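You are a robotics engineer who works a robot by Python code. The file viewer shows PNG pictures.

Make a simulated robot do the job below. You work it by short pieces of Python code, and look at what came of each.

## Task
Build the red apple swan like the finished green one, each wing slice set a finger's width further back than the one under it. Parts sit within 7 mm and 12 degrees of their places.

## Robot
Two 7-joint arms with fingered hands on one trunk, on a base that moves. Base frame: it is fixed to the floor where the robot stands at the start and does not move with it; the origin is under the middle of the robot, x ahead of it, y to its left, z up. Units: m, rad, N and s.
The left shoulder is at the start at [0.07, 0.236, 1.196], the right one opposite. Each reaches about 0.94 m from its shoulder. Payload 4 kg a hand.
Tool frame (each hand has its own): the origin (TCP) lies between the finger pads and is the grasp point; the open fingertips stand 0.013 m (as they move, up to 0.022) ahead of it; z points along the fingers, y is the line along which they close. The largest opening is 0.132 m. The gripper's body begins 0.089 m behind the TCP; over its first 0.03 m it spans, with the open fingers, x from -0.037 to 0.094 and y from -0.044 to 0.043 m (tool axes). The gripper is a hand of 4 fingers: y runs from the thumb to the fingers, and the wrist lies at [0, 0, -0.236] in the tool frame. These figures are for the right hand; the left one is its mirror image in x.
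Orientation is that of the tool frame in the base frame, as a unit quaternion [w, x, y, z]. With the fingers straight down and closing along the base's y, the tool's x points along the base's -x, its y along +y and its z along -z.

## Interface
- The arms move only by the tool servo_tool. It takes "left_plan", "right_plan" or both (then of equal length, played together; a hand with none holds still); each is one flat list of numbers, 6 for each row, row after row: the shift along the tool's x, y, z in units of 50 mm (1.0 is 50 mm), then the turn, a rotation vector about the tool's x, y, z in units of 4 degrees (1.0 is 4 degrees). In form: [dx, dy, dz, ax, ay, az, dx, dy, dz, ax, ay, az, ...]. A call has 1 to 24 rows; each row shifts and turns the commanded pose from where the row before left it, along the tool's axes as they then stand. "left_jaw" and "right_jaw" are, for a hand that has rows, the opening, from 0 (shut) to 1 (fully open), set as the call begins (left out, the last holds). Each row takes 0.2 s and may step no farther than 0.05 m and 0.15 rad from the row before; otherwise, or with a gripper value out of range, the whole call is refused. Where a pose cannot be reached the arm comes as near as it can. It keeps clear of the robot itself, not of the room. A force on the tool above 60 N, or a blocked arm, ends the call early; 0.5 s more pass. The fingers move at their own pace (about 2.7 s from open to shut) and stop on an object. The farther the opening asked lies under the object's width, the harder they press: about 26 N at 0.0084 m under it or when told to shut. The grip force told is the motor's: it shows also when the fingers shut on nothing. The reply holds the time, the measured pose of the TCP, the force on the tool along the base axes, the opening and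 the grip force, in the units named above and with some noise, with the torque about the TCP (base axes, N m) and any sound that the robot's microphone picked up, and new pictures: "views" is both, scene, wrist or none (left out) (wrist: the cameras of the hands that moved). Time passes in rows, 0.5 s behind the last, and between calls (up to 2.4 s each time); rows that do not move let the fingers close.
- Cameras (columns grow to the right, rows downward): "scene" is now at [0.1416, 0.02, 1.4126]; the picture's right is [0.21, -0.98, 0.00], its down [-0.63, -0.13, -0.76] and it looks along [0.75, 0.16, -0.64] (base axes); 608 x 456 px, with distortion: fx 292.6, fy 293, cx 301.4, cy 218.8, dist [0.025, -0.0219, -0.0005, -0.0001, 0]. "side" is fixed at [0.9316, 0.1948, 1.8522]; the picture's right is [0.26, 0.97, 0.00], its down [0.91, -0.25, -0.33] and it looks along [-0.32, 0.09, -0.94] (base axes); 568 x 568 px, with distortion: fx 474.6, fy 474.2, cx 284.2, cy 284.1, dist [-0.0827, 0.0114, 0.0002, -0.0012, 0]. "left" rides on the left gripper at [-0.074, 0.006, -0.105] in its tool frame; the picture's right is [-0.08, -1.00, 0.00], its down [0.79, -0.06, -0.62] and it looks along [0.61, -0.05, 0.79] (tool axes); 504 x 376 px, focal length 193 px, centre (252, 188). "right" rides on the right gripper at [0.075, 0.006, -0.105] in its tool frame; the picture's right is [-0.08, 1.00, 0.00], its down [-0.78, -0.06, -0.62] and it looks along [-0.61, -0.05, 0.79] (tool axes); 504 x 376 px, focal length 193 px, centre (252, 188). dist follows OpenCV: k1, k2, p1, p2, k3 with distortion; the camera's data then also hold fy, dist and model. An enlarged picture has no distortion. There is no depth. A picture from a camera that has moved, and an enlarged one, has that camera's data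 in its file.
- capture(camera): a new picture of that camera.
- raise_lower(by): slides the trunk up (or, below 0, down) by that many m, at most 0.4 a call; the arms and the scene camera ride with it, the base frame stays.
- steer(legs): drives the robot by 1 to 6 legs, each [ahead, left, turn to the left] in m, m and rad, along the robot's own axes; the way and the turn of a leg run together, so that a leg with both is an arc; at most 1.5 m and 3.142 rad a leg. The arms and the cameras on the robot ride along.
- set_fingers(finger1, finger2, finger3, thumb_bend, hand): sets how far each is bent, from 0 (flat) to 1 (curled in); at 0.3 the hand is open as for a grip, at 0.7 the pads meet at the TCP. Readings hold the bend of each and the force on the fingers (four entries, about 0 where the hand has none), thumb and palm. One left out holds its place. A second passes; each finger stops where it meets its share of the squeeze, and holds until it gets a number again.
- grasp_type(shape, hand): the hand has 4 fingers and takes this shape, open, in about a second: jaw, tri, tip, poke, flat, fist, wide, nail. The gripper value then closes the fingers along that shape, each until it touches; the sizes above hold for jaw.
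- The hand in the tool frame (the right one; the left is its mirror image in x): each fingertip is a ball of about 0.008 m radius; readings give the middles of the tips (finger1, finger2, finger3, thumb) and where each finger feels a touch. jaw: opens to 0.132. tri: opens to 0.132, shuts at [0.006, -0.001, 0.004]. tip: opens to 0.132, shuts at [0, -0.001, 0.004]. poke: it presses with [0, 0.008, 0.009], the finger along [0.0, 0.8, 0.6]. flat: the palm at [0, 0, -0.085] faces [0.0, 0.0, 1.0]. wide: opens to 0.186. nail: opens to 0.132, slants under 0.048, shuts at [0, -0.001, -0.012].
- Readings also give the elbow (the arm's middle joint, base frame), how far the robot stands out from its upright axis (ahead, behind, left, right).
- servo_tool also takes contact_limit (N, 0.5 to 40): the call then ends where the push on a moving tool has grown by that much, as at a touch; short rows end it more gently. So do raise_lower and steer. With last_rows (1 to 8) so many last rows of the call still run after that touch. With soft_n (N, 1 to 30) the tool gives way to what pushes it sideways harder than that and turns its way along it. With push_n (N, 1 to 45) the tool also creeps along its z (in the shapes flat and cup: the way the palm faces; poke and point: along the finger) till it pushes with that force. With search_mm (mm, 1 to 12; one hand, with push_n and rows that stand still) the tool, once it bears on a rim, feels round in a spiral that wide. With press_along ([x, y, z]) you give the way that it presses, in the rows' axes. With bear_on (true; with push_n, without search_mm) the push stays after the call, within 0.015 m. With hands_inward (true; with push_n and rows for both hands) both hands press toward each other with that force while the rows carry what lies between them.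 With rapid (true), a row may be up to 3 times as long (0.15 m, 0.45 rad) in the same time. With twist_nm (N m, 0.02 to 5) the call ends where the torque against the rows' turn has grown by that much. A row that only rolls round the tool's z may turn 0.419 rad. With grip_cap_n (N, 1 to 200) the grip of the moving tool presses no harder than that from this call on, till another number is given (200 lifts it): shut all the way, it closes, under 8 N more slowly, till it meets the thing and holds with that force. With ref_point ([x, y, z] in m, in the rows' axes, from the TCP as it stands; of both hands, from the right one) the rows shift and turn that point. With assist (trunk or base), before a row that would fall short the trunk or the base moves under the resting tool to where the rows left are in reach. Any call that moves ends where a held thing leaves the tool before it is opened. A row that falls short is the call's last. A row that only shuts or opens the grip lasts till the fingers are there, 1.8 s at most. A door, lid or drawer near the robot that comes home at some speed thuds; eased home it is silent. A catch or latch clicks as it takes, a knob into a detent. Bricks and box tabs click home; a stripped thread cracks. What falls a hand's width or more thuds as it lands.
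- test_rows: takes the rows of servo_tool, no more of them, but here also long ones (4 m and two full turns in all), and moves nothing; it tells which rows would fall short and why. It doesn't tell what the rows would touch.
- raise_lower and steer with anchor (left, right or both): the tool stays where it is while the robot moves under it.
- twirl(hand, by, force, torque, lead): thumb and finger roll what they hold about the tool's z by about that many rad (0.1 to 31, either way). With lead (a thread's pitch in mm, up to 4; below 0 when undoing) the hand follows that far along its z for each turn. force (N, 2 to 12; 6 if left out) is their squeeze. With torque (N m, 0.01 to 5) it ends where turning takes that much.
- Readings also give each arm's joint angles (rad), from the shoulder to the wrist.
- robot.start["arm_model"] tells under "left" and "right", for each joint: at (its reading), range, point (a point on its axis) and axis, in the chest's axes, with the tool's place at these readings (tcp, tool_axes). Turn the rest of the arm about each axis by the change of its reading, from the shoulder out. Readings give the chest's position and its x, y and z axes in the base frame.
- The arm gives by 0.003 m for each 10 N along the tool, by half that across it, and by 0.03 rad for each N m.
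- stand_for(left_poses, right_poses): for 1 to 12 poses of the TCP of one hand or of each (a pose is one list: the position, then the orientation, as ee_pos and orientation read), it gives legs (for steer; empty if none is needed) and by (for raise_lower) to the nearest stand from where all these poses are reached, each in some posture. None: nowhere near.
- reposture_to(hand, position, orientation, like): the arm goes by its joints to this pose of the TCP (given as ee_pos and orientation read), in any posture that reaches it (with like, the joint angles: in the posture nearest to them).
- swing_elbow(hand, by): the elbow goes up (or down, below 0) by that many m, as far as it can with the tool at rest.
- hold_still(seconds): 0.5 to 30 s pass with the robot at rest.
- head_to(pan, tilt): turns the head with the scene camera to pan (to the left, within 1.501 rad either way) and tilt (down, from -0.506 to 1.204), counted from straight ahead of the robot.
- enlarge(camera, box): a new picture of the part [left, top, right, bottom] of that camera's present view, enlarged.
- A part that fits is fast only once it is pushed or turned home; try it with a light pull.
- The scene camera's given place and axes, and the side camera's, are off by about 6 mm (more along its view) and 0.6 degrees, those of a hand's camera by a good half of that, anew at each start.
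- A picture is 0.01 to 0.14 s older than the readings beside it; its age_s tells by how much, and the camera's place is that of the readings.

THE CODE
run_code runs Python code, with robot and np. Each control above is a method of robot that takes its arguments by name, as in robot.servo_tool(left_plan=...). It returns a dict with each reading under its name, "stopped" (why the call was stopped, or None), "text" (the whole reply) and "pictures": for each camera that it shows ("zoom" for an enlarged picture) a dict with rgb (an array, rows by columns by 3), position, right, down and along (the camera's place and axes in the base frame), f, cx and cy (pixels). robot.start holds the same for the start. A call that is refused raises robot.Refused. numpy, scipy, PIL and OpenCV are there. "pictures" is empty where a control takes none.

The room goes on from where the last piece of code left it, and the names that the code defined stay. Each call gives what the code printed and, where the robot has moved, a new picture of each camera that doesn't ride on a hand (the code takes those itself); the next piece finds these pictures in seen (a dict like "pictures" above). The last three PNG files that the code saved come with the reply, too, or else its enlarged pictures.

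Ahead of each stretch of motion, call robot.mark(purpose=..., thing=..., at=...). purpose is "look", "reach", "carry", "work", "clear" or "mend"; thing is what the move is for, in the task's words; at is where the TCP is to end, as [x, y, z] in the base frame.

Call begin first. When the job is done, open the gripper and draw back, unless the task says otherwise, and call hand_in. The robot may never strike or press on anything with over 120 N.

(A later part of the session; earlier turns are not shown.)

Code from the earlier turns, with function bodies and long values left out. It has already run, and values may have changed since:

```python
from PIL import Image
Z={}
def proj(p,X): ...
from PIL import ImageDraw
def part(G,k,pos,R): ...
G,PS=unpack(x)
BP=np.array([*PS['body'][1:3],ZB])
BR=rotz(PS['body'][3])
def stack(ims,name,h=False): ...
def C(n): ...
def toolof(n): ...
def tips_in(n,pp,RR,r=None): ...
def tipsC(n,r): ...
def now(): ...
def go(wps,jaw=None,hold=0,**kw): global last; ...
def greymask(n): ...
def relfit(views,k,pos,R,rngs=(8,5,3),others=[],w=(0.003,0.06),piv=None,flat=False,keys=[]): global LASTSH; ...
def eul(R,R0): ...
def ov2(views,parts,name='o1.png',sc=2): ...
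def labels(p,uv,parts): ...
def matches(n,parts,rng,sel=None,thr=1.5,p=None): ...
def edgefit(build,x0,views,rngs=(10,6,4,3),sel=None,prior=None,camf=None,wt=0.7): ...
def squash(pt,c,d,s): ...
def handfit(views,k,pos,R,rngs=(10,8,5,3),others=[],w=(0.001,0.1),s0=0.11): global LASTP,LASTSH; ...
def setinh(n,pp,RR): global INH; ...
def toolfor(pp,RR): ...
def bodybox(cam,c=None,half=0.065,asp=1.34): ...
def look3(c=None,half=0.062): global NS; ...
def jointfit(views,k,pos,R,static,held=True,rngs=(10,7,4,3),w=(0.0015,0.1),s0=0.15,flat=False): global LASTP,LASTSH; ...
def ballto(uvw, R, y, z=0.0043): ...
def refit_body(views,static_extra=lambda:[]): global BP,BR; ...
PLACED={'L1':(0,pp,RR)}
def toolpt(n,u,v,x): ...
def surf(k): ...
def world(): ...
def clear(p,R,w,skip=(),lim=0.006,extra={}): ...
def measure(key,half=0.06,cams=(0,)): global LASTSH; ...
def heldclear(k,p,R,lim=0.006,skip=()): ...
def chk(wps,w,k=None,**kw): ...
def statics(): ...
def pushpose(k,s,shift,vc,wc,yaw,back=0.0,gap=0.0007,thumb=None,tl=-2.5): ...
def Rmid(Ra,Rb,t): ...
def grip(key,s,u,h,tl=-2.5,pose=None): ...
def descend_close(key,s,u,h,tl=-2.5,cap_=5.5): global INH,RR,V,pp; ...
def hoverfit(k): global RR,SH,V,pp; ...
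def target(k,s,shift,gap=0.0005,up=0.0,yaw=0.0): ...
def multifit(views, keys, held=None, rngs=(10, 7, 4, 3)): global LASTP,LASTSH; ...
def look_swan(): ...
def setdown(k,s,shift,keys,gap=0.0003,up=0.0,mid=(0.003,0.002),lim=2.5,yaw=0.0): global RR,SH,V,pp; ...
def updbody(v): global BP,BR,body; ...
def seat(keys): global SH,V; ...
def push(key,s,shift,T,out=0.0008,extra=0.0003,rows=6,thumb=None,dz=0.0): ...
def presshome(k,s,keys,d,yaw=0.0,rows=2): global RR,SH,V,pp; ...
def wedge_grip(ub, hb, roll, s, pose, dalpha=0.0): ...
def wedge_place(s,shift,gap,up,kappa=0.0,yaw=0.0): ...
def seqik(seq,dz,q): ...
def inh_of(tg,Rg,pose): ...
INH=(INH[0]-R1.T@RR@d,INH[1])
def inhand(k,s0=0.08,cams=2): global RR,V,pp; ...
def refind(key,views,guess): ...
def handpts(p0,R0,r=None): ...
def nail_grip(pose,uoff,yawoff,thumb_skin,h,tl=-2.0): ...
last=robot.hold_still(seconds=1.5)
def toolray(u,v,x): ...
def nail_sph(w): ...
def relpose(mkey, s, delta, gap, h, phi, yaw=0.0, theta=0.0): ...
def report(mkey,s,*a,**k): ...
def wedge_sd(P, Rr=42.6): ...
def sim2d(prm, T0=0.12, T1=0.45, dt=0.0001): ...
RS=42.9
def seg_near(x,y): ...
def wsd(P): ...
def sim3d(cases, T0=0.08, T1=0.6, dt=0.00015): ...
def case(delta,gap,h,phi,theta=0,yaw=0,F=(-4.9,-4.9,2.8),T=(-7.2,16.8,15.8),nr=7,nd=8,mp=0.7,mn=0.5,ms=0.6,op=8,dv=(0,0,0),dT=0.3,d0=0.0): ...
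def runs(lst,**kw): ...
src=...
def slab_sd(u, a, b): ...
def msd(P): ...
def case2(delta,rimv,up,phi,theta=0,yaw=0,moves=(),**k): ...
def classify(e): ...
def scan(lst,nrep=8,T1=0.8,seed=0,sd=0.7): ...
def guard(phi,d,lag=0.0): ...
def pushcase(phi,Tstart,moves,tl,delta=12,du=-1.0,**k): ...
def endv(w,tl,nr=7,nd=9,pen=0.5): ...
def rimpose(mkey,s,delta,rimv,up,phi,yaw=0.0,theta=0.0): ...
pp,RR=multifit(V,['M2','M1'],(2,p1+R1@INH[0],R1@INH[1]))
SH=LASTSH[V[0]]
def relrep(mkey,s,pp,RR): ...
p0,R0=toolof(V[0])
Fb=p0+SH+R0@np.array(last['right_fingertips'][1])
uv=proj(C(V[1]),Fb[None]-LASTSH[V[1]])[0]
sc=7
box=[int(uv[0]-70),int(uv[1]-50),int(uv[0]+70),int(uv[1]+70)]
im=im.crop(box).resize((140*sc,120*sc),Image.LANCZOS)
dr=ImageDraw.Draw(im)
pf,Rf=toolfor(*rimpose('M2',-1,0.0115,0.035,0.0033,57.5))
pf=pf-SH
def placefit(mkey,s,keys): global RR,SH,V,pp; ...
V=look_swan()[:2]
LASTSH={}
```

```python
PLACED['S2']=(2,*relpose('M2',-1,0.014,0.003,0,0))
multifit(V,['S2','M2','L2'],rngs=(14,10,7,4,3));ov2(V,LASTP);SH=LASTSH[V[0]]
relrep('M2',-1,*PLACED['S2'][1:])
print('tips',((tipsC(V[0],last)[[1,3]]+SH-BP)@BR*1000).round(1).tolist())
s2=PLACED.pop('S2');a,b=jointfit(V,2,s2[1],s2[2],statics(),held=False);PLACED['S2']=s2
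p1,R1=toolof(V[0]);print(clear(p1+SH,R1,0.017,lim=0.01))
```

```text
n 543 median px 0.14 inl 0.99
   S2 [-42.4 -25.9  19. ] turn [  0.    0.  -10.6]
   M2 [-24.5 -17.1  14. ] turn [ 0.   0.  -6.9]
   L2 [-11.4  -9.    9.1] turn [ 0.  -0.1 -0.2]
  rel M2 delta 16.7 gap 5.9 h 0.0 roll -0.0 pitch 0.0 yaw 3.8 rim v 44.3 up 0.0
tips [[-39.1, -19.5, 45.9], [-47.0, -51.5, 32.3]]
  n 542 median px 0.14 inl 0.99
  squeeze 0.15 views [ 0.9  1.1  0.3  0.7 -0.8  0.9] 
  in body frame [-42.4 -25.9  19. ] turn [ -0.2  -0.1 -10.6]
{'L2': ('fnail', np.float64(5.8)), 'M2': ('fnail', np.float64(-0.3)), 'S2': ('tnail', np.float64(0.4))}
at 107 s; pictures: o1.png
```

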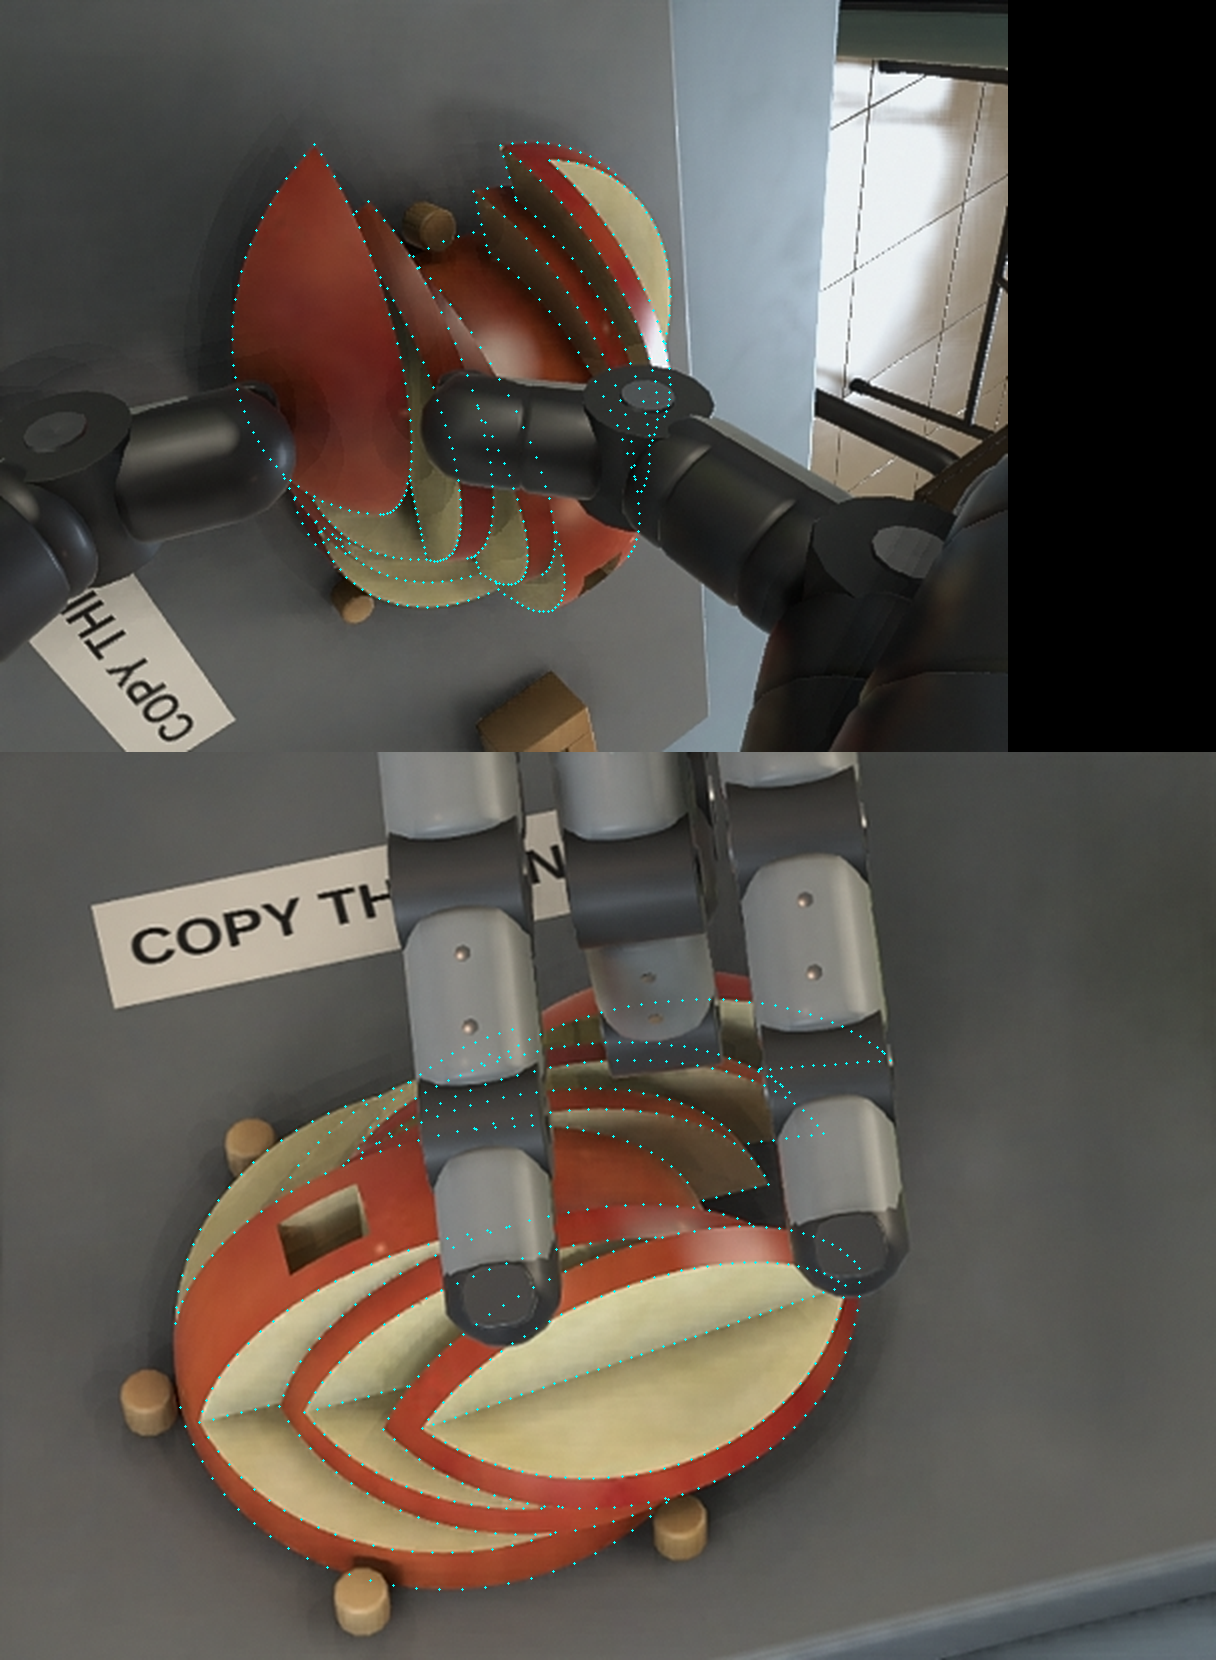

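```python
def handR(tl,yw):
    # in the wing frame (u,v,w): eo from finger to thumb, yw>0 turns the thumb to the rear
    eo=np.array([-np.sin(np.radians(yw))*np.cos(np.radians(tl)),np.cos(np.radians(yw))*np.cos(np.radians(tl)),-np.sin(np.radians(tl))]);ex=np.array([np.cos(np.radians(yw)),np.sin(np.radians(yw)),0]);return ex,eo,np.cross(ex,eo)
def touchT(cen,al,w,tl,yw,nr=7,nd=9,off=0.0):
    ex,eo,eu=handR(tl,yw);d=np.array([-np.sin(np.radians(al)),np.cos(np.radians(al)),0])
    for r in np.arange(60,20,-0.05):
        T=np.array([*cen,w])+r*d;N=T+np.outer([-3.5,3.5],ex)-nr*eo-nd*eu;c=np.array([*cen,0])
        if min(np.linalg.norm(T-c)-9.2,np.linalg.norm(N-c,axis=1).min()-.7)<RS+off: return T
def slidecase(st,Ts,tl,yw,speed=25,**k):
    c=case(st[0],st[1],0.0,0,0,st[2],op=0,**k);ex,eo,eu=handR(tl,yw);T=Ts[0];c['T']=(T-c['p'])@c['R'];c['F']=(T-60*eo-c['p'])@c['R'];t=0.03;m=[]
    for a,b in zip(Ts[:-1],Ts[1:]): d=np.linalg.norm(b-a)/speed;m.append((t,d,b-a));t+=d
    m+=[(9,1,(0,0,0))]*(3-len(m));c['d0']=[a[0] for a in m];c['dT']=[a[1] for a in m];c['dv']=[np.array(a[2])/a[1] for a in m];c['ex']=ex;return c
src2=src.replace("ex=Rw[:,:,0]-eo*(Rw[:,:,0]*eo).sum(1,keepdims=True)","ex=A('ex') if 'ex' in cases[0] else Rw[:,:,0]-eo*(Rw[:,:,0]*eo).sum(1,keepdims=True)");exec(src2)
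st=(16.7,5.9,3.8);cen0=(-16.7+19*np.sin(np.radians(3.8)),24.9-19*np.cos(np.radians(3.8)));cs=[];labs=[]
for w in(28,31):
  for a0,a1 in((20,20),(30,25),(30,30),(40,30),(40,38)):
    for ms,mn in((.3,.3),(.3,.8),(.55,.3),(.55,.8)):
        Ts=[touchT(cen0,a0,w,28,15,off=1),touchT((-12,0),a1,w,28,15)];cs.append(slidecase(st,Ts,28,15,ms=ms,mn=mn));labs.append((w,a0,a1,ms,mn,(Ts[1]-Ts[0]).round(1)))
H=sim3d(cs,T0=0.01,T1=0.65)
for j,l in enumerate(labs): print(l,'END',H[-1,j,1:7].round(1),'max yaw',H[:,j,6].max().round())
```

```text
(28, 20, 20, 0.3, 0.3, array([ 3.8, -7. ,  0. ])) END [-13.9  -0.2  -0.1   0.2  -0.2   0.8] max yaw 9.0
(28, 20, 20, 0.3, 0.8, array([ 3.8, -7. ,  0. ])) END [-14.1  -0.2  -0.    0.1  -0.1   1.6] max yaw 7.0
(28, 20, 20, 0.55, 0.3, array([ 3.8, -7. ,  0. ])) END [-13.7   0.2  -0.    0.5  -0.3   3. ] max yaw 9.0
(28, 20, 20, 0.55, 0.8, array([ 3.8, -7. ,  0. ])) END [-13.5   0.1  -0.1  -0.   -0.1   3.4] max yaw 7.0
(28, 30, 25, 0.3, 0.3, array([ 7.8, -5.2,  0. ])) END [-12.8   0.1  -0.1   0.2  -0.2   1.7] max yaw 12.0
(28, 30, 25, 0.3, 0.8, array([ 7.8, -5.2,  0. ])) END [-9.6  2.1 -0.   0.1 -0.1  6. ] max yaw 8.0
(28, 30, 25, 0.55, 0.3, array([ 7.8, -5.2,  0. ])) END [-12.8   0.5  -0.1   0.2  -0.2   3.9] max yaw 13.0
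(28, 30, 25, 0.55, 0.8, array([ 7.8, -5.2,  0. ])) END [-9.5  2.4 -0.1 -0.  -0.1  6.9] max yaw 8.0
(28, 30, 30, 0.3, 0.3, array([ 4., -7.,  0.])) END [-12.7   0.3  -0.1   0.2  -0.2   2.2] max yaw 13.0
(28, 30, 30, 0.3, 0.8, array([ 4., -7.,  0.])) END [-12.    2.   -0.1  -0.   -0.1  10. ] max yaw 12.0
(28, 30, 30, 0.55, 0.3, array([ 4., -7.,  0.])) END [-12.8   1.3   0.    0.8  -0.6   6.4] max yaw 14.0
(28, 30, 30, 0.55, 0.8, array([ 4., -7.,  0.])) END [-12.    2.   -0.1  -0.2  -0.1  10. ] max yaw 12.0
(28, 40, 30, 0.3, 0.3, array([11., -2.,  0.])) END [-11.3   1.6  -0.1  -0.   -0.1   6.1] max yaw 15.0
(28, 40, 30, 0.3, 0.8, array([11., -2.,  0.])) END [-7.   5.2 -0.   0.1 -0.   6.9] max yaw 7.0
(28, 40, 30, 0.55, 0.3, array([11., -2.,  0.])) END [-11.5   1.9  -0.    0.2  -0.2   7.3] max yaw 16.0
(28, 40, 30, 0.55, 0.8, array([11., -2.,  0.])) END [-7.2  5.1  0.   0.6 -0.2  6.8] max yaw 7.0
(28, 40, 38, 0.3, 0.3, array([ 5.4, -5.7,  0. ])) END [-12.1   5.   -0.    0.3  -0.2  16.9] max yaw 17.0
(28, 40, 38, 0.3, 0.8, array([ 5.4, -5.7,  0. ])) END [-11.    5.3  -0.    0.2  -0.   14.5] max yaw 14.0
(28, 40, 38, 0.55, 0.3, array([ 5.4, -5.7,  0. ])) END [-12.2   5.4  -0.1   0.1  -0.2  18.4] max yaw 18.0
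(28, 40, 38, 0.55, 0.8, array([ 5.4, -5.7,  0. ])) END [-11.1   5.2  -0.    0.3  -0.1  14.1] max yaw 14.0
(31, 20, 20, 0.3, 0.3, array([ 3.9, -7.1,  0. ])) END [-13.9  -0.2  -0.1   0.   -0.2   0.7] max yaw 9.0
(31, 20, 20, 0.3, 0.8, array([ 3.9, -7.1,  0. ])) END [-14.1  -0.2  -0.1  -0.2  -0.1   1. ] max yaw 8.0
(31, 20, 20, 0.55, 0.3, array([ 3.9, -7.1,  0. ])) END [-13.7   0.1  -0.1  -0.   -0.2   2.5] max yaw 8.0
(31, 20, 20, 0.55, 0.8, array([ 3.9, -7.1,  0. ])) END [-13.7   0.1  -0.1  -0.3  -0.1   2.4] max yaw 7.0
(31, 30, 25, 0.3, 0.3, array([ 7.6, -5.3,  0. ])) END [-12.7   0.1  -0.1  -0.1  -0.1   1.5] max yaw 12.0
(31, 30, 25, 0.3, 0.8, array([ 7.6, -5.3,  0. ])) END [-9.8  2.1 -0.1  0.1 -0.1  6.3] max yaw 9.0
(31, 30, 25, 0.55, 0.3, array([ 7.6, -5.3,  0. ])) END [-12.6   0.6  -0.1  -0.2  -0.2   3.7] max yaw 12.0
(31, 30, 25, 0.55, 0.8, array([ 7.6, -5.3,  0. ])) END [-9.6  2.5 -0.1 -0.2 -0.1  7.4] max yaw 8.0
(31, 30, 30, 0.3, 0.3, array([ 4.1, -7. ,  0. ])) END [-12.7   0.3  -0.1  -0.1  -0.2   2.3] max yaw 13.0
(31, 30, 30, 0.3, 0.8, array([ 4.1, -7. ,  0. ])) END [-12.4   1.7  -0.1  -0.6  -0.2   8.4] max yaw 12.0
(31, 30, 30, 0.55, 0.3, array([ 4.1, -7. ,  0. ])) END [-12.7   1.4  -0.1  -0.1  -0.4   7. ] max yaw 13.0
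(31, 30, 30, 0.55, 0.8, array([ 4.1, -7. ,  0. ])) END [-12.5   1.8  -0.1  -1.2  -0.2   8.6] max yaw 12.0
(31, 40, 30, 0.3, 0.3, array([10.7, -2.3,  0. ])) END [-11.1   2.   -0.1  -0.1  -0.1   7.2] max yaw 15.0
(31, 40, 30, 0.3, 0.8, array([10.7, -2.3,  0. ])) END [-7.1  5.6 -0.   0.1 -0.   8.8] max yaw 9.0
(31, 40, 30, 0.55, 0.3, array([10.7, -2.3,  0. ])) END [-11.    2.9  -0.1  -0.2  -0.2  10.5] max yaw 15.0
(31, 40, 30, 0.55, 0.8, array([10.7, -2.3,  0. ])) END [-7.3  5.5 -0.   0.2 -0.1  8.5] max yaw 8.0
(31, 40, 38, 0.3, 0.3, array([ 5.5, -5.9,  0. ])) END [-12.3   4.9  -0.1  -0.4  -0.2  16.6] max yaw 17.0
(31, 40, 38, 0.3, 0.8, array([ 5.5, -5.9,  0. ])) END [-11.3   5.3  -0.    0.2  -0.   15. ] max yaw 15.0
(31, 40, 38, 0.55, 0.3, array([ 5.5, -5.9,  0. ])) END [-12.3   5.2  -0.1  -0.7  -0.2  17.4] max yaw 17.0
(31, 40, 38, 0.55, 0.8, array([ 5.5, -5.9,  0. ])) END [-11.4   4.9  -0.    0.1  -0.1  14. ] max yaw 14.0
at 107 s; pictures: none, as the robot has not moved
```

```python
def wingpt(mkey,s,q):
    k,a,b=PLACED[mkey];return a+b@np.array([s*q[0],q[1]-14,q[2]-14])/1000
def towing(mkey,s,X):
    k,a,b=PLACED[mkey];q=(X-a)@b*1000;return np.array([s*q[0],q[1]+14,q[2]+14])
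p1,R1=toolof(V[0]);Tt=np.array(last['right_fingertips'][3]);T0_=towing('M2',-1,p1+SH+R1@Tt);print(T0_.round(1))
kw=dict(w=32,tl=28.6,yw=6.6,nr=6,nd=9.5);print(touchT(cen0,4,**kw))
Ta=touchT(cen0,10,off=2.5,**kw);Tb=touchT(cen0,29,off=2.0,**kw);Tc=touchT((-12,0),27,**kw);print(Ta,Tb,Tc)
wps=[(wingpt('M2',-1,t)-SH-R1@Tt,R1,n) for t,n in((Ta,1),(Tb,2),(Tc,4))]
for w_ in wps: print(clear(w_[0]+SH,R1,0.017,lim=0.01))
robot.mark(purpose='work',thing='small red wing slice',at=[float(x) for x in wps[-1][0].round(3)])
go(wps[:2])
def refit(keys,rngs=(10,7,4,3),cams=2):
    global V,SH
    V=look_swan()[:cams];multifit(V,keys,rngs=rngs);ov2(V[:2],LASTP);SH=LASTSH[V[0]];T=tipsC(V[0],last)[[1,3]]+SH;print('  tips',((T-BP)@BR*1000).round(1).tolist());return T
T=refit(['S2','M2']);relrep('M2',-1,*PLACED['S2'][1:]);print(towing('M2',-1,T[1]).round(1))
```

```text
[-18.3  50.9  32.3]
[-18.538   50.2336  32.    ]
[-23.6978  52.7694  32.    ] [-38.445   47.4425  32.    ] [-32.4296  40.0953  32.    ]
{'L2': ('fnail', np.float64(9.0)), 'M2': ('fnail', np.float64(1.8)), 'S2': ('ftip', np.float64(0.2))}
{'M2': ('fnail', np.float64(7.4)), 'S2': ('tnail', np.float64(1.4))}
{'L2': ('fnail', np.float64(9.7)), 'M2': ('fnail', np.float64(4.3)), 'S2': ('ttip', np.float64(-2.9))}
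t 108.4 stop None p [0.6812 0.1812 0.8638] yaw 175.2 z [-0.4786 -0.0658 -0.8755] F [0.3, 0.4, -0.9] w 0.017 gf 0.0
  tips [0.0, 0.017, -0.0096] [0.0004, -0.0185, -0.0131] ff [0.0, 0.0, 0.0, 0.1, 0.1, 0.0] q [1.854, 0.443, -2.246, 1.438, -1.316, 0.771, -0.344]
   ["right joints allow a turn about the tool's z of: [3.316, -2.793]"] []
  err mm [2.5 1.4 1.4] deg [ 0.19  0.08 -0.01]
  n 601 median px 0.14 inl 0.98
   S2 [-42.4 -25.9  19. ] turn [  0.    0.  -10.8]
   M2 [-24.4 -17.1  14. ] turn [ 0.   0.  -6.9]
  tips [[-59.4, -14.8, 45.4], [-67.3, -46.8, 31.7]]
  rel M2 delta 16.7 gap 5.9 h 0.0 roll -0.0 pitch 0.0 yaw 3.9 rim v 44.4 up 0.0
[-39.   48.6  31.7]
at 108 s; pictures: scene, side, o1.png
```

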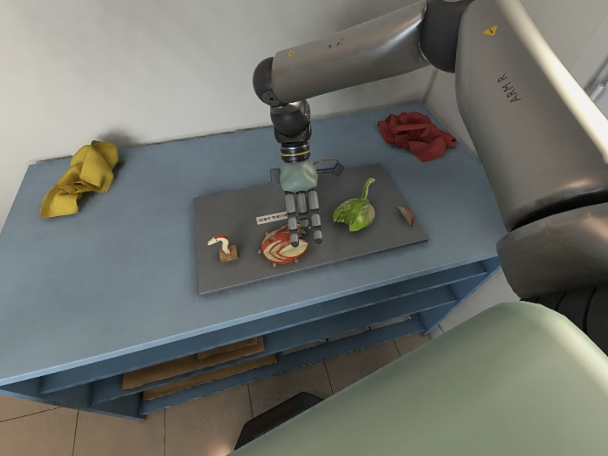

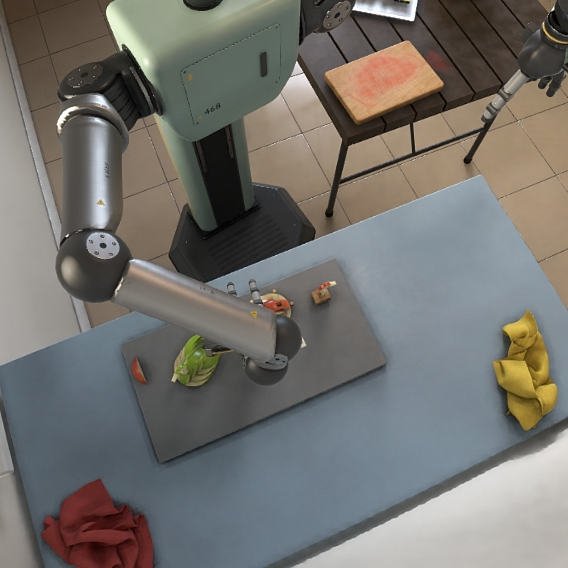

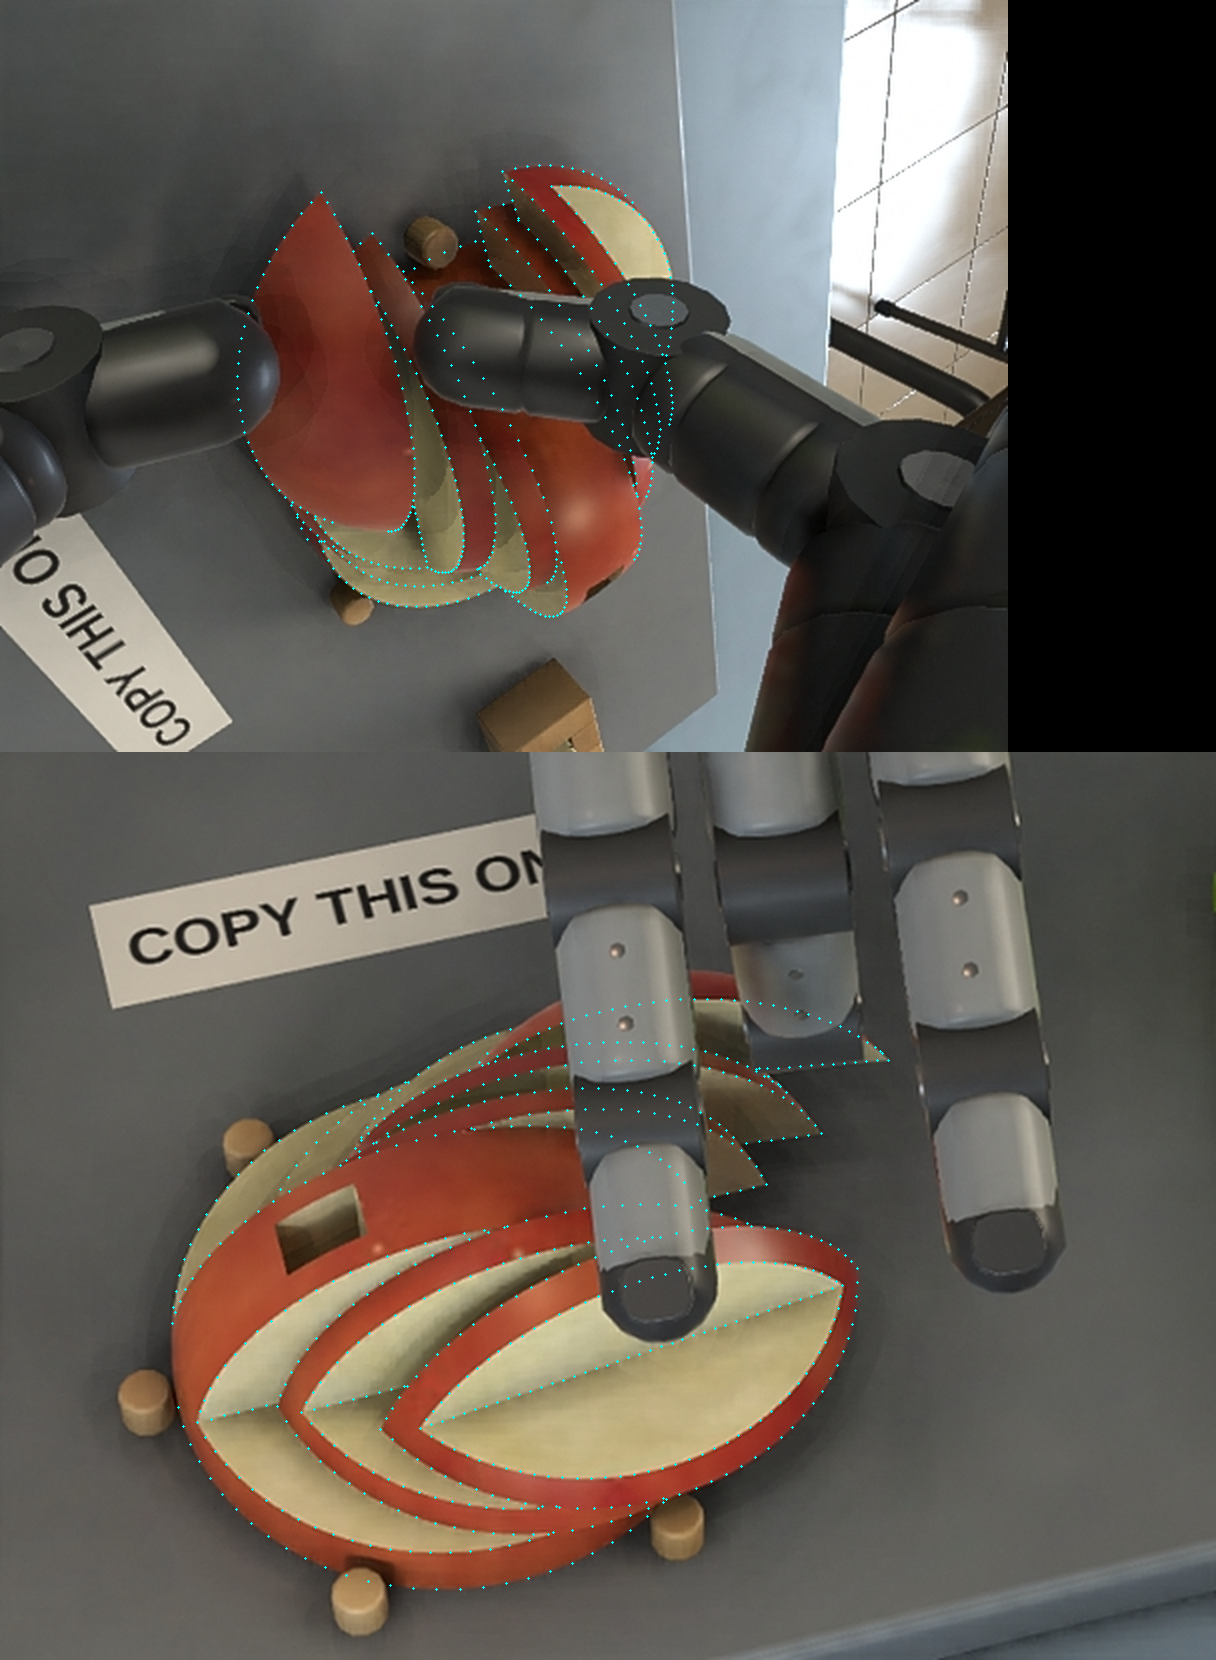

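```python
def tipmove(mkey,s,Tnow,pts,R=None,**kw):
    p1,R1=now();R=R1 if R is None else R;Tt=np.array(last['right_fingertips'][3]);off=p1+R1@Tt-Tnow
    return [(wingpt(mkey,s,t)+off-R@Tt,R,n) for t,n in pts]
go(tipmove('M2',-1,T[1],[((-32.7,40.6,32),4)]))
PLACED['S2']=(2,*relpose('M2',-1,0.013,0.0015,0,0,5))
T=refit(['S2','M2','L2'],rngs=(14,10,7,4,3));relrep('M2',-1,*PLACED['S2'][1:]);print(towing('M2',-1,T[1]).round(1))
```

```text
t 109.6 stop None p [0.6717 0.1878 0.8647] yaw 175.2 z [-0.4787 -0.0686 -0.8753] F [0.7, 0.6, 0.9] w 0.017 gf 0.1
  tips [0.0, 0.017, -0.0096] [0.0004, -0.0185, -0.0131] ff [0.0, 0.1, 0.0, 0.1, 0.3, 0.0] q [1.85, 0.449, -2.225, 1.471, -1.311, 0.754, -0.309]
   ["right joints allow a turn about the tool's z of: [3.316, -2.793]"] []
  err mm [ 0.  -1.1 -1.9] deg [-0.12 -0.11  0.03]
  n 561 median px 0.14 inl 0.99
   S2 [-38.3 -20.3  19. ] turn [ 0.   0.  -7.1]
   M2 [-24.3 -17.   14. ] turn [ 0.   0.  -7.1]
   L2 [-11.3  -9.    9.1] turn [ 0.  -0.1 -0.3]
  tips [[-52.3, -7.1, 45.4], [-60.2, -39.1, 31.7]]
  rel M2 delta 13.5 gap -0.0 h 0.0 roll -0.0 pitch 0.0 yaw 0.0 rim v 38.4 up 0.0
[-32.9  40.4  31.7]
at 110 s; pictures: scene, side, o1.png
```

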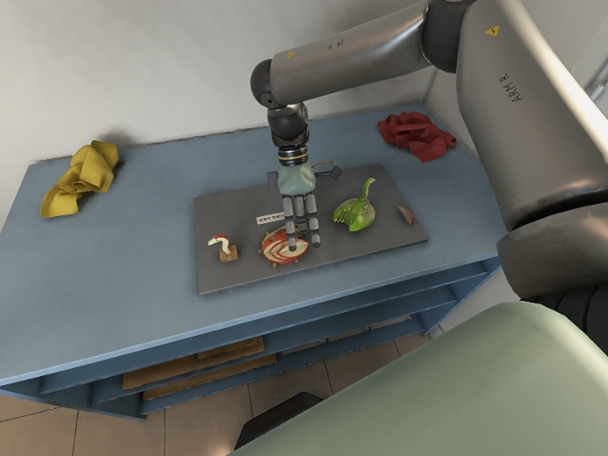

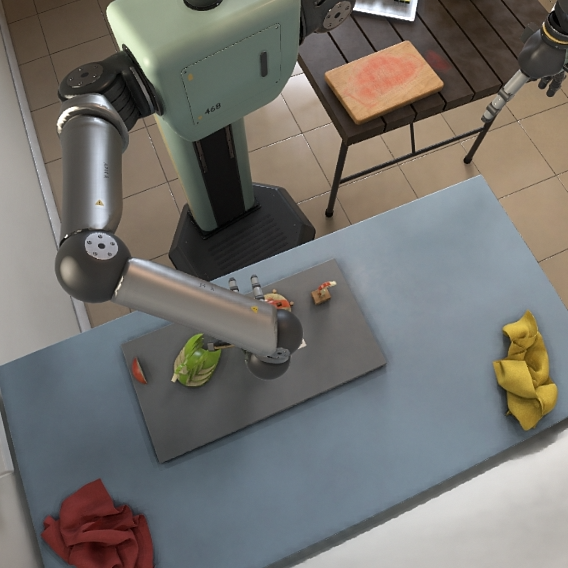

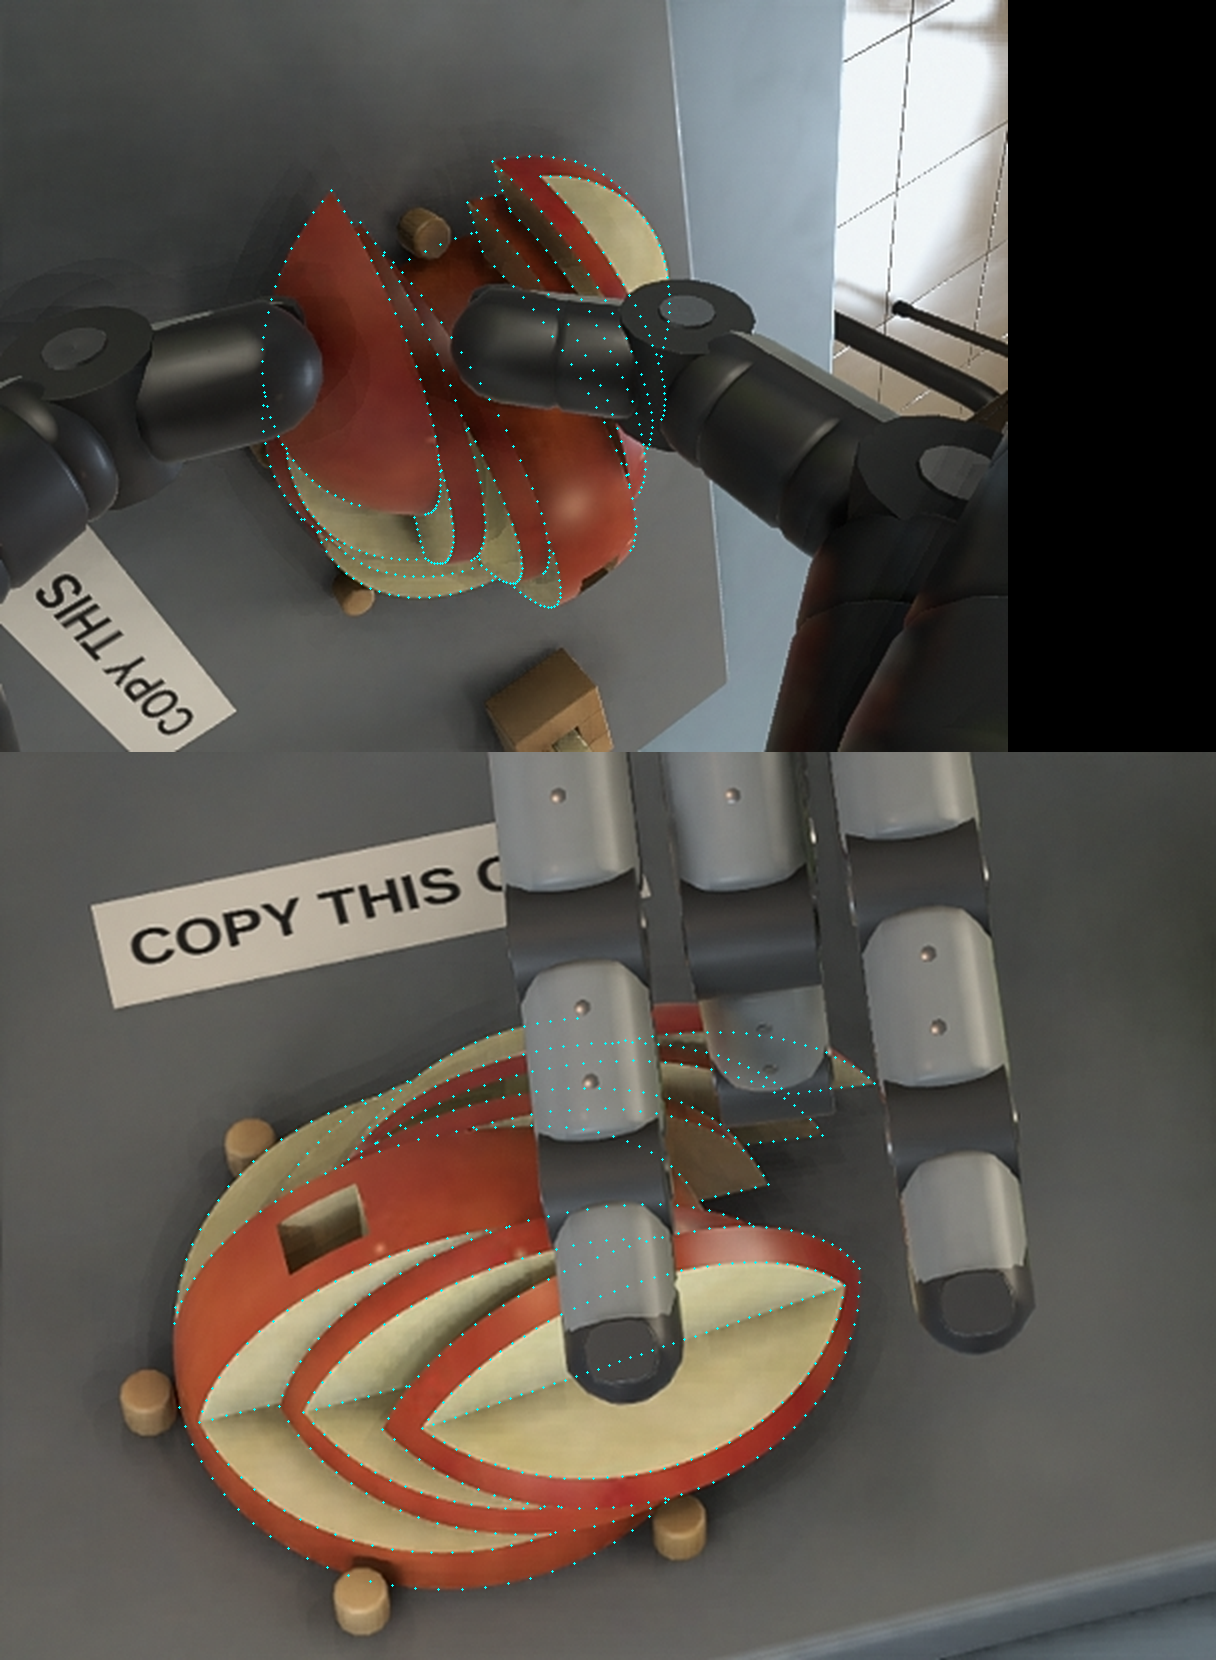

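```python
Tn=towing('M2',-1,T[1]);al=np.degrees(np.arctan2(-(Tn[0]+13.5),Tn[1]));print(al,Tn,touchT((-13.5,0),al,31.7,28.6,6.6,nr=6,nd=9.5))
def nail_sph(w):
    d=(w-0.007)/2;F=np.array([0,np.interp(w,[.007,.017,.027,.048],[.0103,.017,.0209,.032]),np.interp(w,[.007,.017,.027],[-.0114,-.0096,-.0117])]);T=np.array([0,np.interp(w,[.0057,.017,.027,.048],[-.0136,-.0185,-.023,-.034]),np.interp(w,[.007,.017,.027],[-.0133,-.0131,-.0117])]);out=[]
    for nm,ch,rs in [('f',[F,F+[0,.0197,-.0085],np.array([0,.050+d*.4,-.046]),np.array([0,.03,-.085])],[8.2,9,9.3,11]),
                     ('t',[T,T+[0,-.020,-.0072],np.array([0,-.054-d*.4,-.046]),np.array([0,-.03,-.085])],[9.3,10,11,12]),
                     ('s1',[np.array(a)/1000 for a in ([23,96,-7],[23,84,-26],[23,63,-51],[23,30,-85])],[10,9,9.5,11]),('s3',[np.array(a)/1000 for a in ([-23,96,-7],[-23,84,-26],[-23,63,-51],[-23,30,-85])],[10,9,9.5,11])]:
        for i in range(3):
            for s in np.linspace(0,1,8,endpoint=False): out.append((nm+('tip' if i==0 and s==0 else 'lnk'),ch[i]+(ch[i+1]-ch[i])*s,(rs[i]+(rs[i+1]-rs[i])*s)/1000))
            if i: out+=[(nm+'knk',ch[i]+[x,0,0],rs[i]/1000) for x in(-.0035,.0035)]
    for x in(-.004,0,.004):
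        out+=[('fnail',F+[x,y,z],0.0006) for y,z in((0.004,0.007),(0,0.009),(-0.0055,0.0088))]+[('tnail',T+[x,y,z],0.0006) for y,z in((-0.004,0.008),(0,0.010),(0.0055,0.0098))]
    out+=[('palm',np.array([0,0,-.125]),.046),('cam',np.array([.078,.006,-.11]),.022)]
    return [o[0] for o in out],np.array([o[1] for o in out]),np.array([o[2] for o in out])
hand_sph=nail_sph
p1,R1=toolof(V[0]);T27=np.array([0.0005,-0.023,-0.0117])
kw=dict(w=32,tl=28.6,yw=6.6,nr=6,nd=9.5);pts=[(touchT((-13.5,0),12,off=3,**kw),2),(touchT((-13.5,0),-8,off=2,**kw),2)];print(pts)
wps=[(wingpt('M2',-1,t)-R1@T27,R1,n) for t,n in pts]
chk(wps,0.027,lim=0.01)
for w_ in wps: print(clear(w_[0],R1,0.027,lim=0.01),clear(w_[0],R1,0.02,lim=0.01))
```

```text
25.646134629133318 [-32.8832  40.3723  31.7346] [-33.0631  40.7471  31.7   ]
[(array([-23.5421,  47.2445,  32.    ]), 2), (array([-6.8962, 46.9882, 32.    ]), 2)]
  clearance {'M2': ('fnail', 4.1, 2), 'S2': ('tnail', 2.3, 3), 'L2': ('fnail', 1.7, 3), 'body': ('fnail', 6.2, 3)}
{'L2': ('fnail', np.float64(8.0)), 'M2': ('fnail', np.float64(5.4)), 'S2': ('tnail', np.float64(2.7))} {'L2': ('fnail', np.float64(6.6)), 'M2': ('fnail', np.float64(2.8)), 'S2': ('tnail', np.float64(2.2))}
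{'body': ('fnail', np.float64(6.2)), 'L2': ('fnail', np.float64(1.7)), 'M2': ('fnail', np.float64(4.2)), 'S2': ('tnail', np.float64(2.3))} {'body': ('fnail', np.float64(4.6)), 'L2': ('fnail', np.float64(0.2)), 'M2': ('ftip', np.float64(2.1)), 'S2': ('tnail', np.float64(1.9))}
at 110 s; pictures: none, as the robot has not moved
```

```python
T33=np.array([0.0005,-0.026,-0.011]);p1,R1=now();off=p1+R1@np.array(last['right_fingertips'][3])-T[1]
pts=[(touchT((-13.5,0),12,off=3.3,**kw)+[0,0,.7],2),(touchT((-13.5,0),-8,off=2.3,**kw)+[0,0,.7],2)]
wps=[(wingpt('M2',-1,t)+off-R1@T33,R1,n) for t,n in pts]
for w_ in wps: print(clear(w_[0]-off,R1,0.033,lim=0.01))
robot.mark(purpose='work',thing='red wing slices on the far side',at=[float(x) for x in (wps[-1][0]+BR@[0,0.004,0]).round(3)])
go(wps,jaw=0.25)
T=refit(['S2','M2','L2']);relrep('M2',-1,*PLACED['S2'][1:]);Tn=towing('M2',-1,T[1]);print(Tn.round(1))
p1,R1=toolof(V[0]);print(clear(p1+SH,R1,0.033,lim=0.01))
```

```text
{'M2': ('tnail', np.float64(8.6)), 'S2': ('tnail', np.float64(4.1))}
{'body': ('fnail', np.float64(7.9)), 'L2': ('fnail', np.float64(4.8)), 'M2': ('tnail', np.float64(6.5)), 'S2': ('tnail', np.float64(3.7))}
t 110.8 stop None p [0.6726 0.2151 0.8704] yaw 175.1 z [-0.4775 -0.07   -0.8759] F [0.4, -0.2, 0.6] w 0.0322 gf 0.1
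  tips [-0.0003, 0.0239, -0.0112] [0.0006, -0.0261, -0.0128] ff [0.0, 0.0, 0.0, 0.0, 0.0, 0.0] q [1.841, 0.386, -2.201, 1.424, -1.323, 0.782, -0.291]
   ["right joints allow a turn about the tool's z of: [3.316, -2.967]"] []
  err mm [-0.9  0.4  0.9] deg [-0.08  0.08  0.06]
  n 507 median px 0.15 inl 0.99
   S2 [-38.3 -20.3  19. ] turn [ 0.   0.  -7.1]
   M2 [-24.3 -17.   14. ] turn [ 0.   0.  -7.1]
   L2 [-11.6  -9.    9.1] turn [ 0.  -0.1  0.1]
  tips [[-23.1, -6.4, 56.3], [-34.6, -49.8, 34.2]]
  rel M2 delta 13.5 gap -0.0 h 0.0 roll -0.0 pitch 0.0 yaw -0.0 rim v 38.5 up 0.0
[-6.2 47.8 34.2]
{'body': ('fnail', np.float64(7.6)), 'L2': ('fnail', np.float64(4.6)), 'M2': ('tnail', np.float64(6.1)), 'S2': ('tnail', np.float64(3.3))}
at 111 s; pictures: scene, side, o1.png
```

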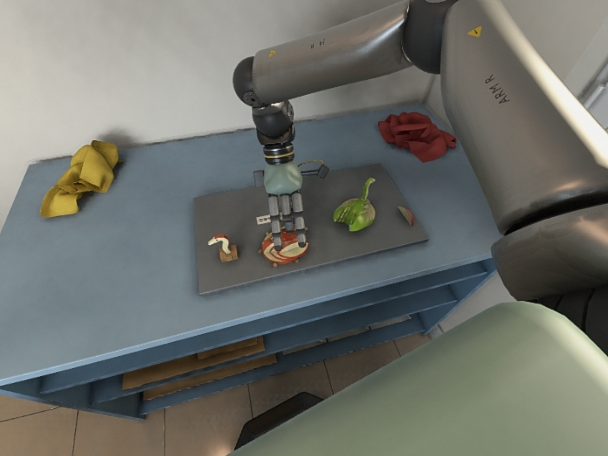

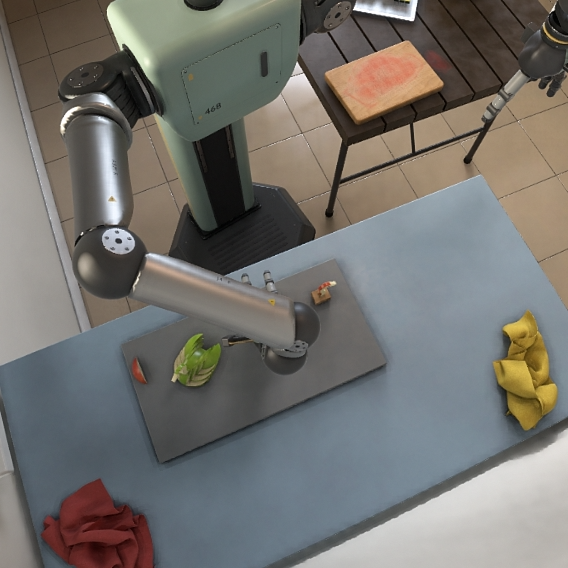

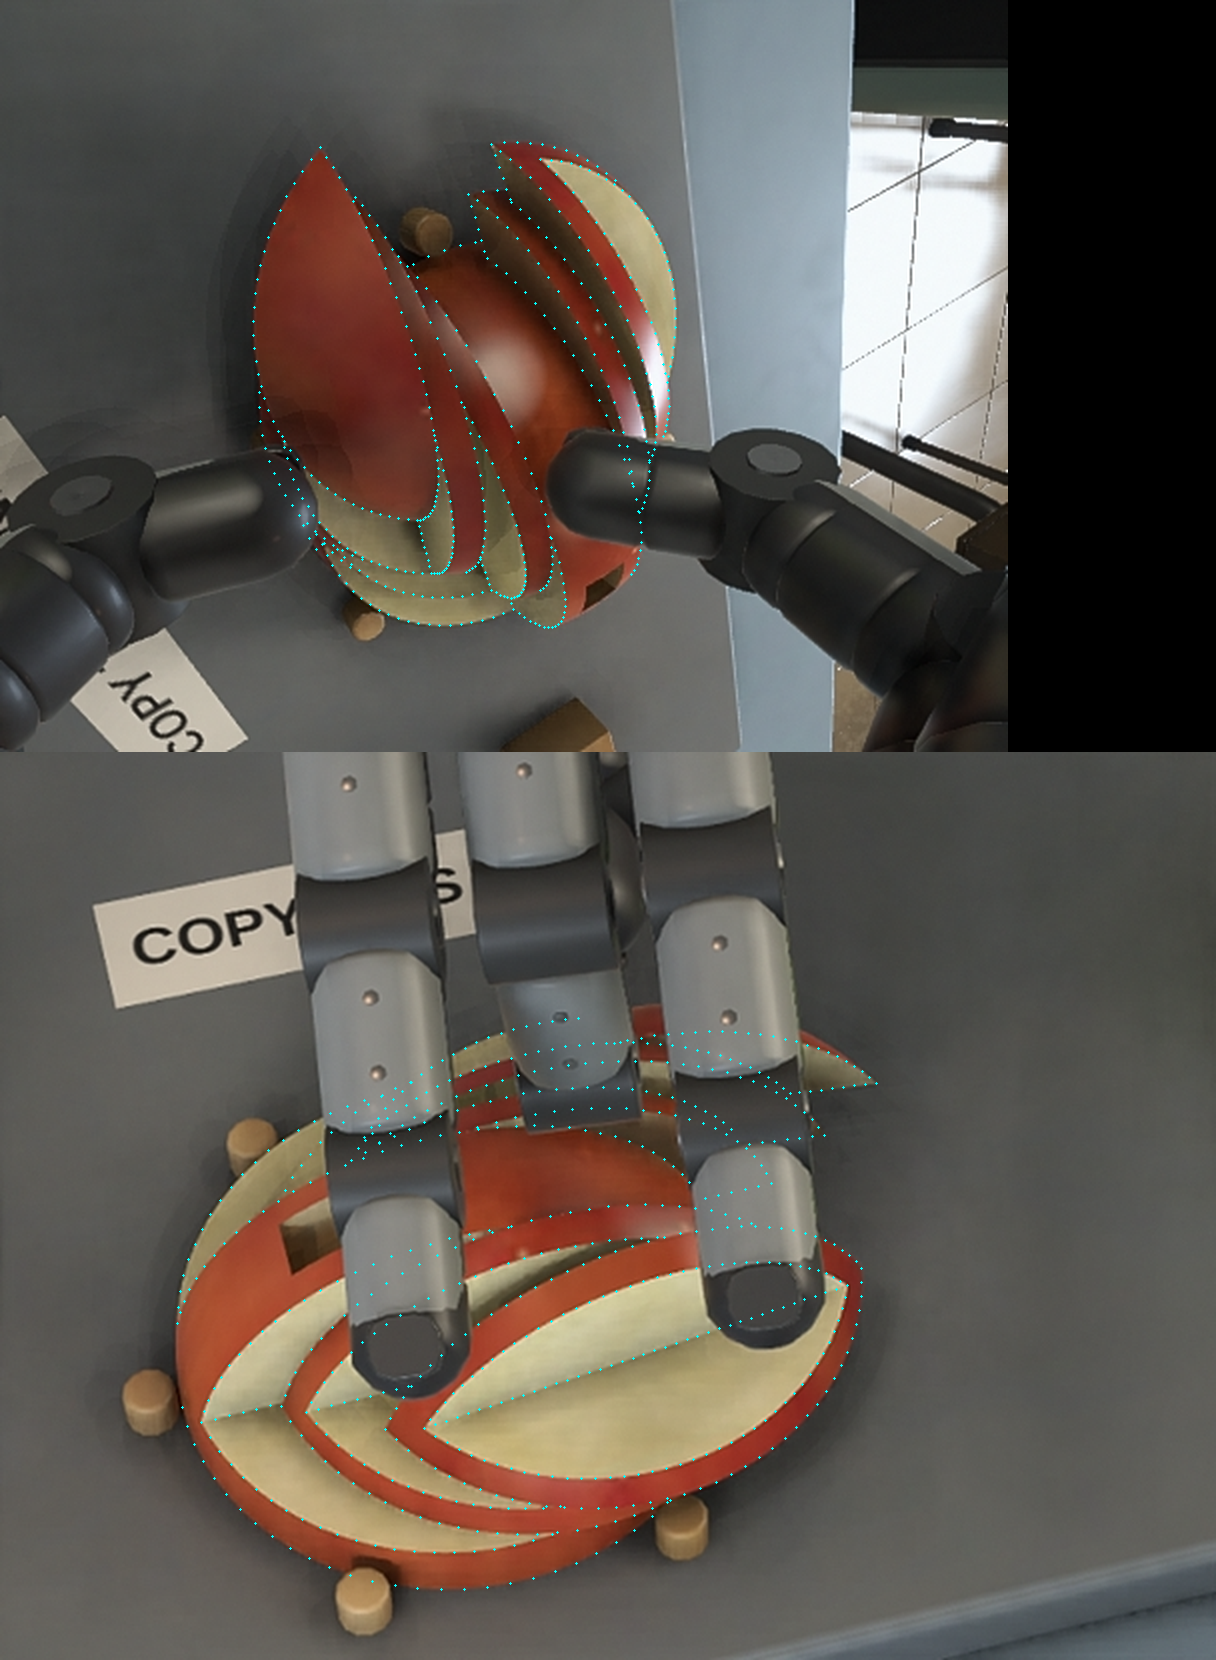

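```python
Te=touchT((-37.6,0),-7,32.5,28.6,13.6,nr=5.7,nd=9.6,off=-0.2);Tb_=(T[1]-BP)@BR*1000*[1,-1,1];print(Tb_.round(1),Te.round(1))
Tm=Te+[-2.3,2.0,0]
p1,R1=now();wps=[(p1+BR@((t-Tb_)*[1,-1,1])/1000,R1,n) for t,n in((Tm,2),(Te,2))]
go(wps,hold=1)
PLACED['M2']=(1,*target(1,-1,0.0242,0.001,0,2));PLACED['S2']=(2,*relpose('M2',-1,0.0135,0,0,0))
T=refit(['S2','M2','L2'],rngs=(14,10,7,4,3));relrep('M2',-1,*PLACED['S2'][1:])
```

```text
[-34.6  49.8  34.2] [-32.2  44.   32.5]
t 111.8 stop None p [0.6657 0.216  0.8689] yaw 175.2 z [-0.4787 -0.0686 -0.8753] F [0.6, -0.5, -0.1] w 0.0322 gf 0.1
  tips [-0.0003, 0.0239, -0.0112] [0.0006, -0.0261, -0.0128] ff [0.0, 0.1, 0.0, 0.0, 0.0, 0.0] q [1.84, 0.398, -2.187, 1.452, -1.318, 0.766, -0.265]
   ["right joints allow a turn about the tool's z of: [3.316, -2.967]"] []
  err mm [ 0.1 -0.5  0.4] deg [-0.   -0.1  -0.03]
  n 460 median px 0.13 inl 1.0
   S2 [-38.2 -20.3  19. ] turn [ 0.  0. -7.]
   M2 [-24.3 -17.   14. ] turn [ 0.   0.  -6.9]
   L2 [-11.6  -9.1   9.1] turn [ 0.  -0.1  0.1]
  tips [[-21.3, -0.4, 55.3], [-32.7, -43.8, 33.2]]
  rel M2 delta 13.4 gap -0.0 h 0.0 roll -0.0 pitch 0.0 yaw 0.1 rim v 38.4 up 0.0
at 112 s; pictures: scene, side, o1.png
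```

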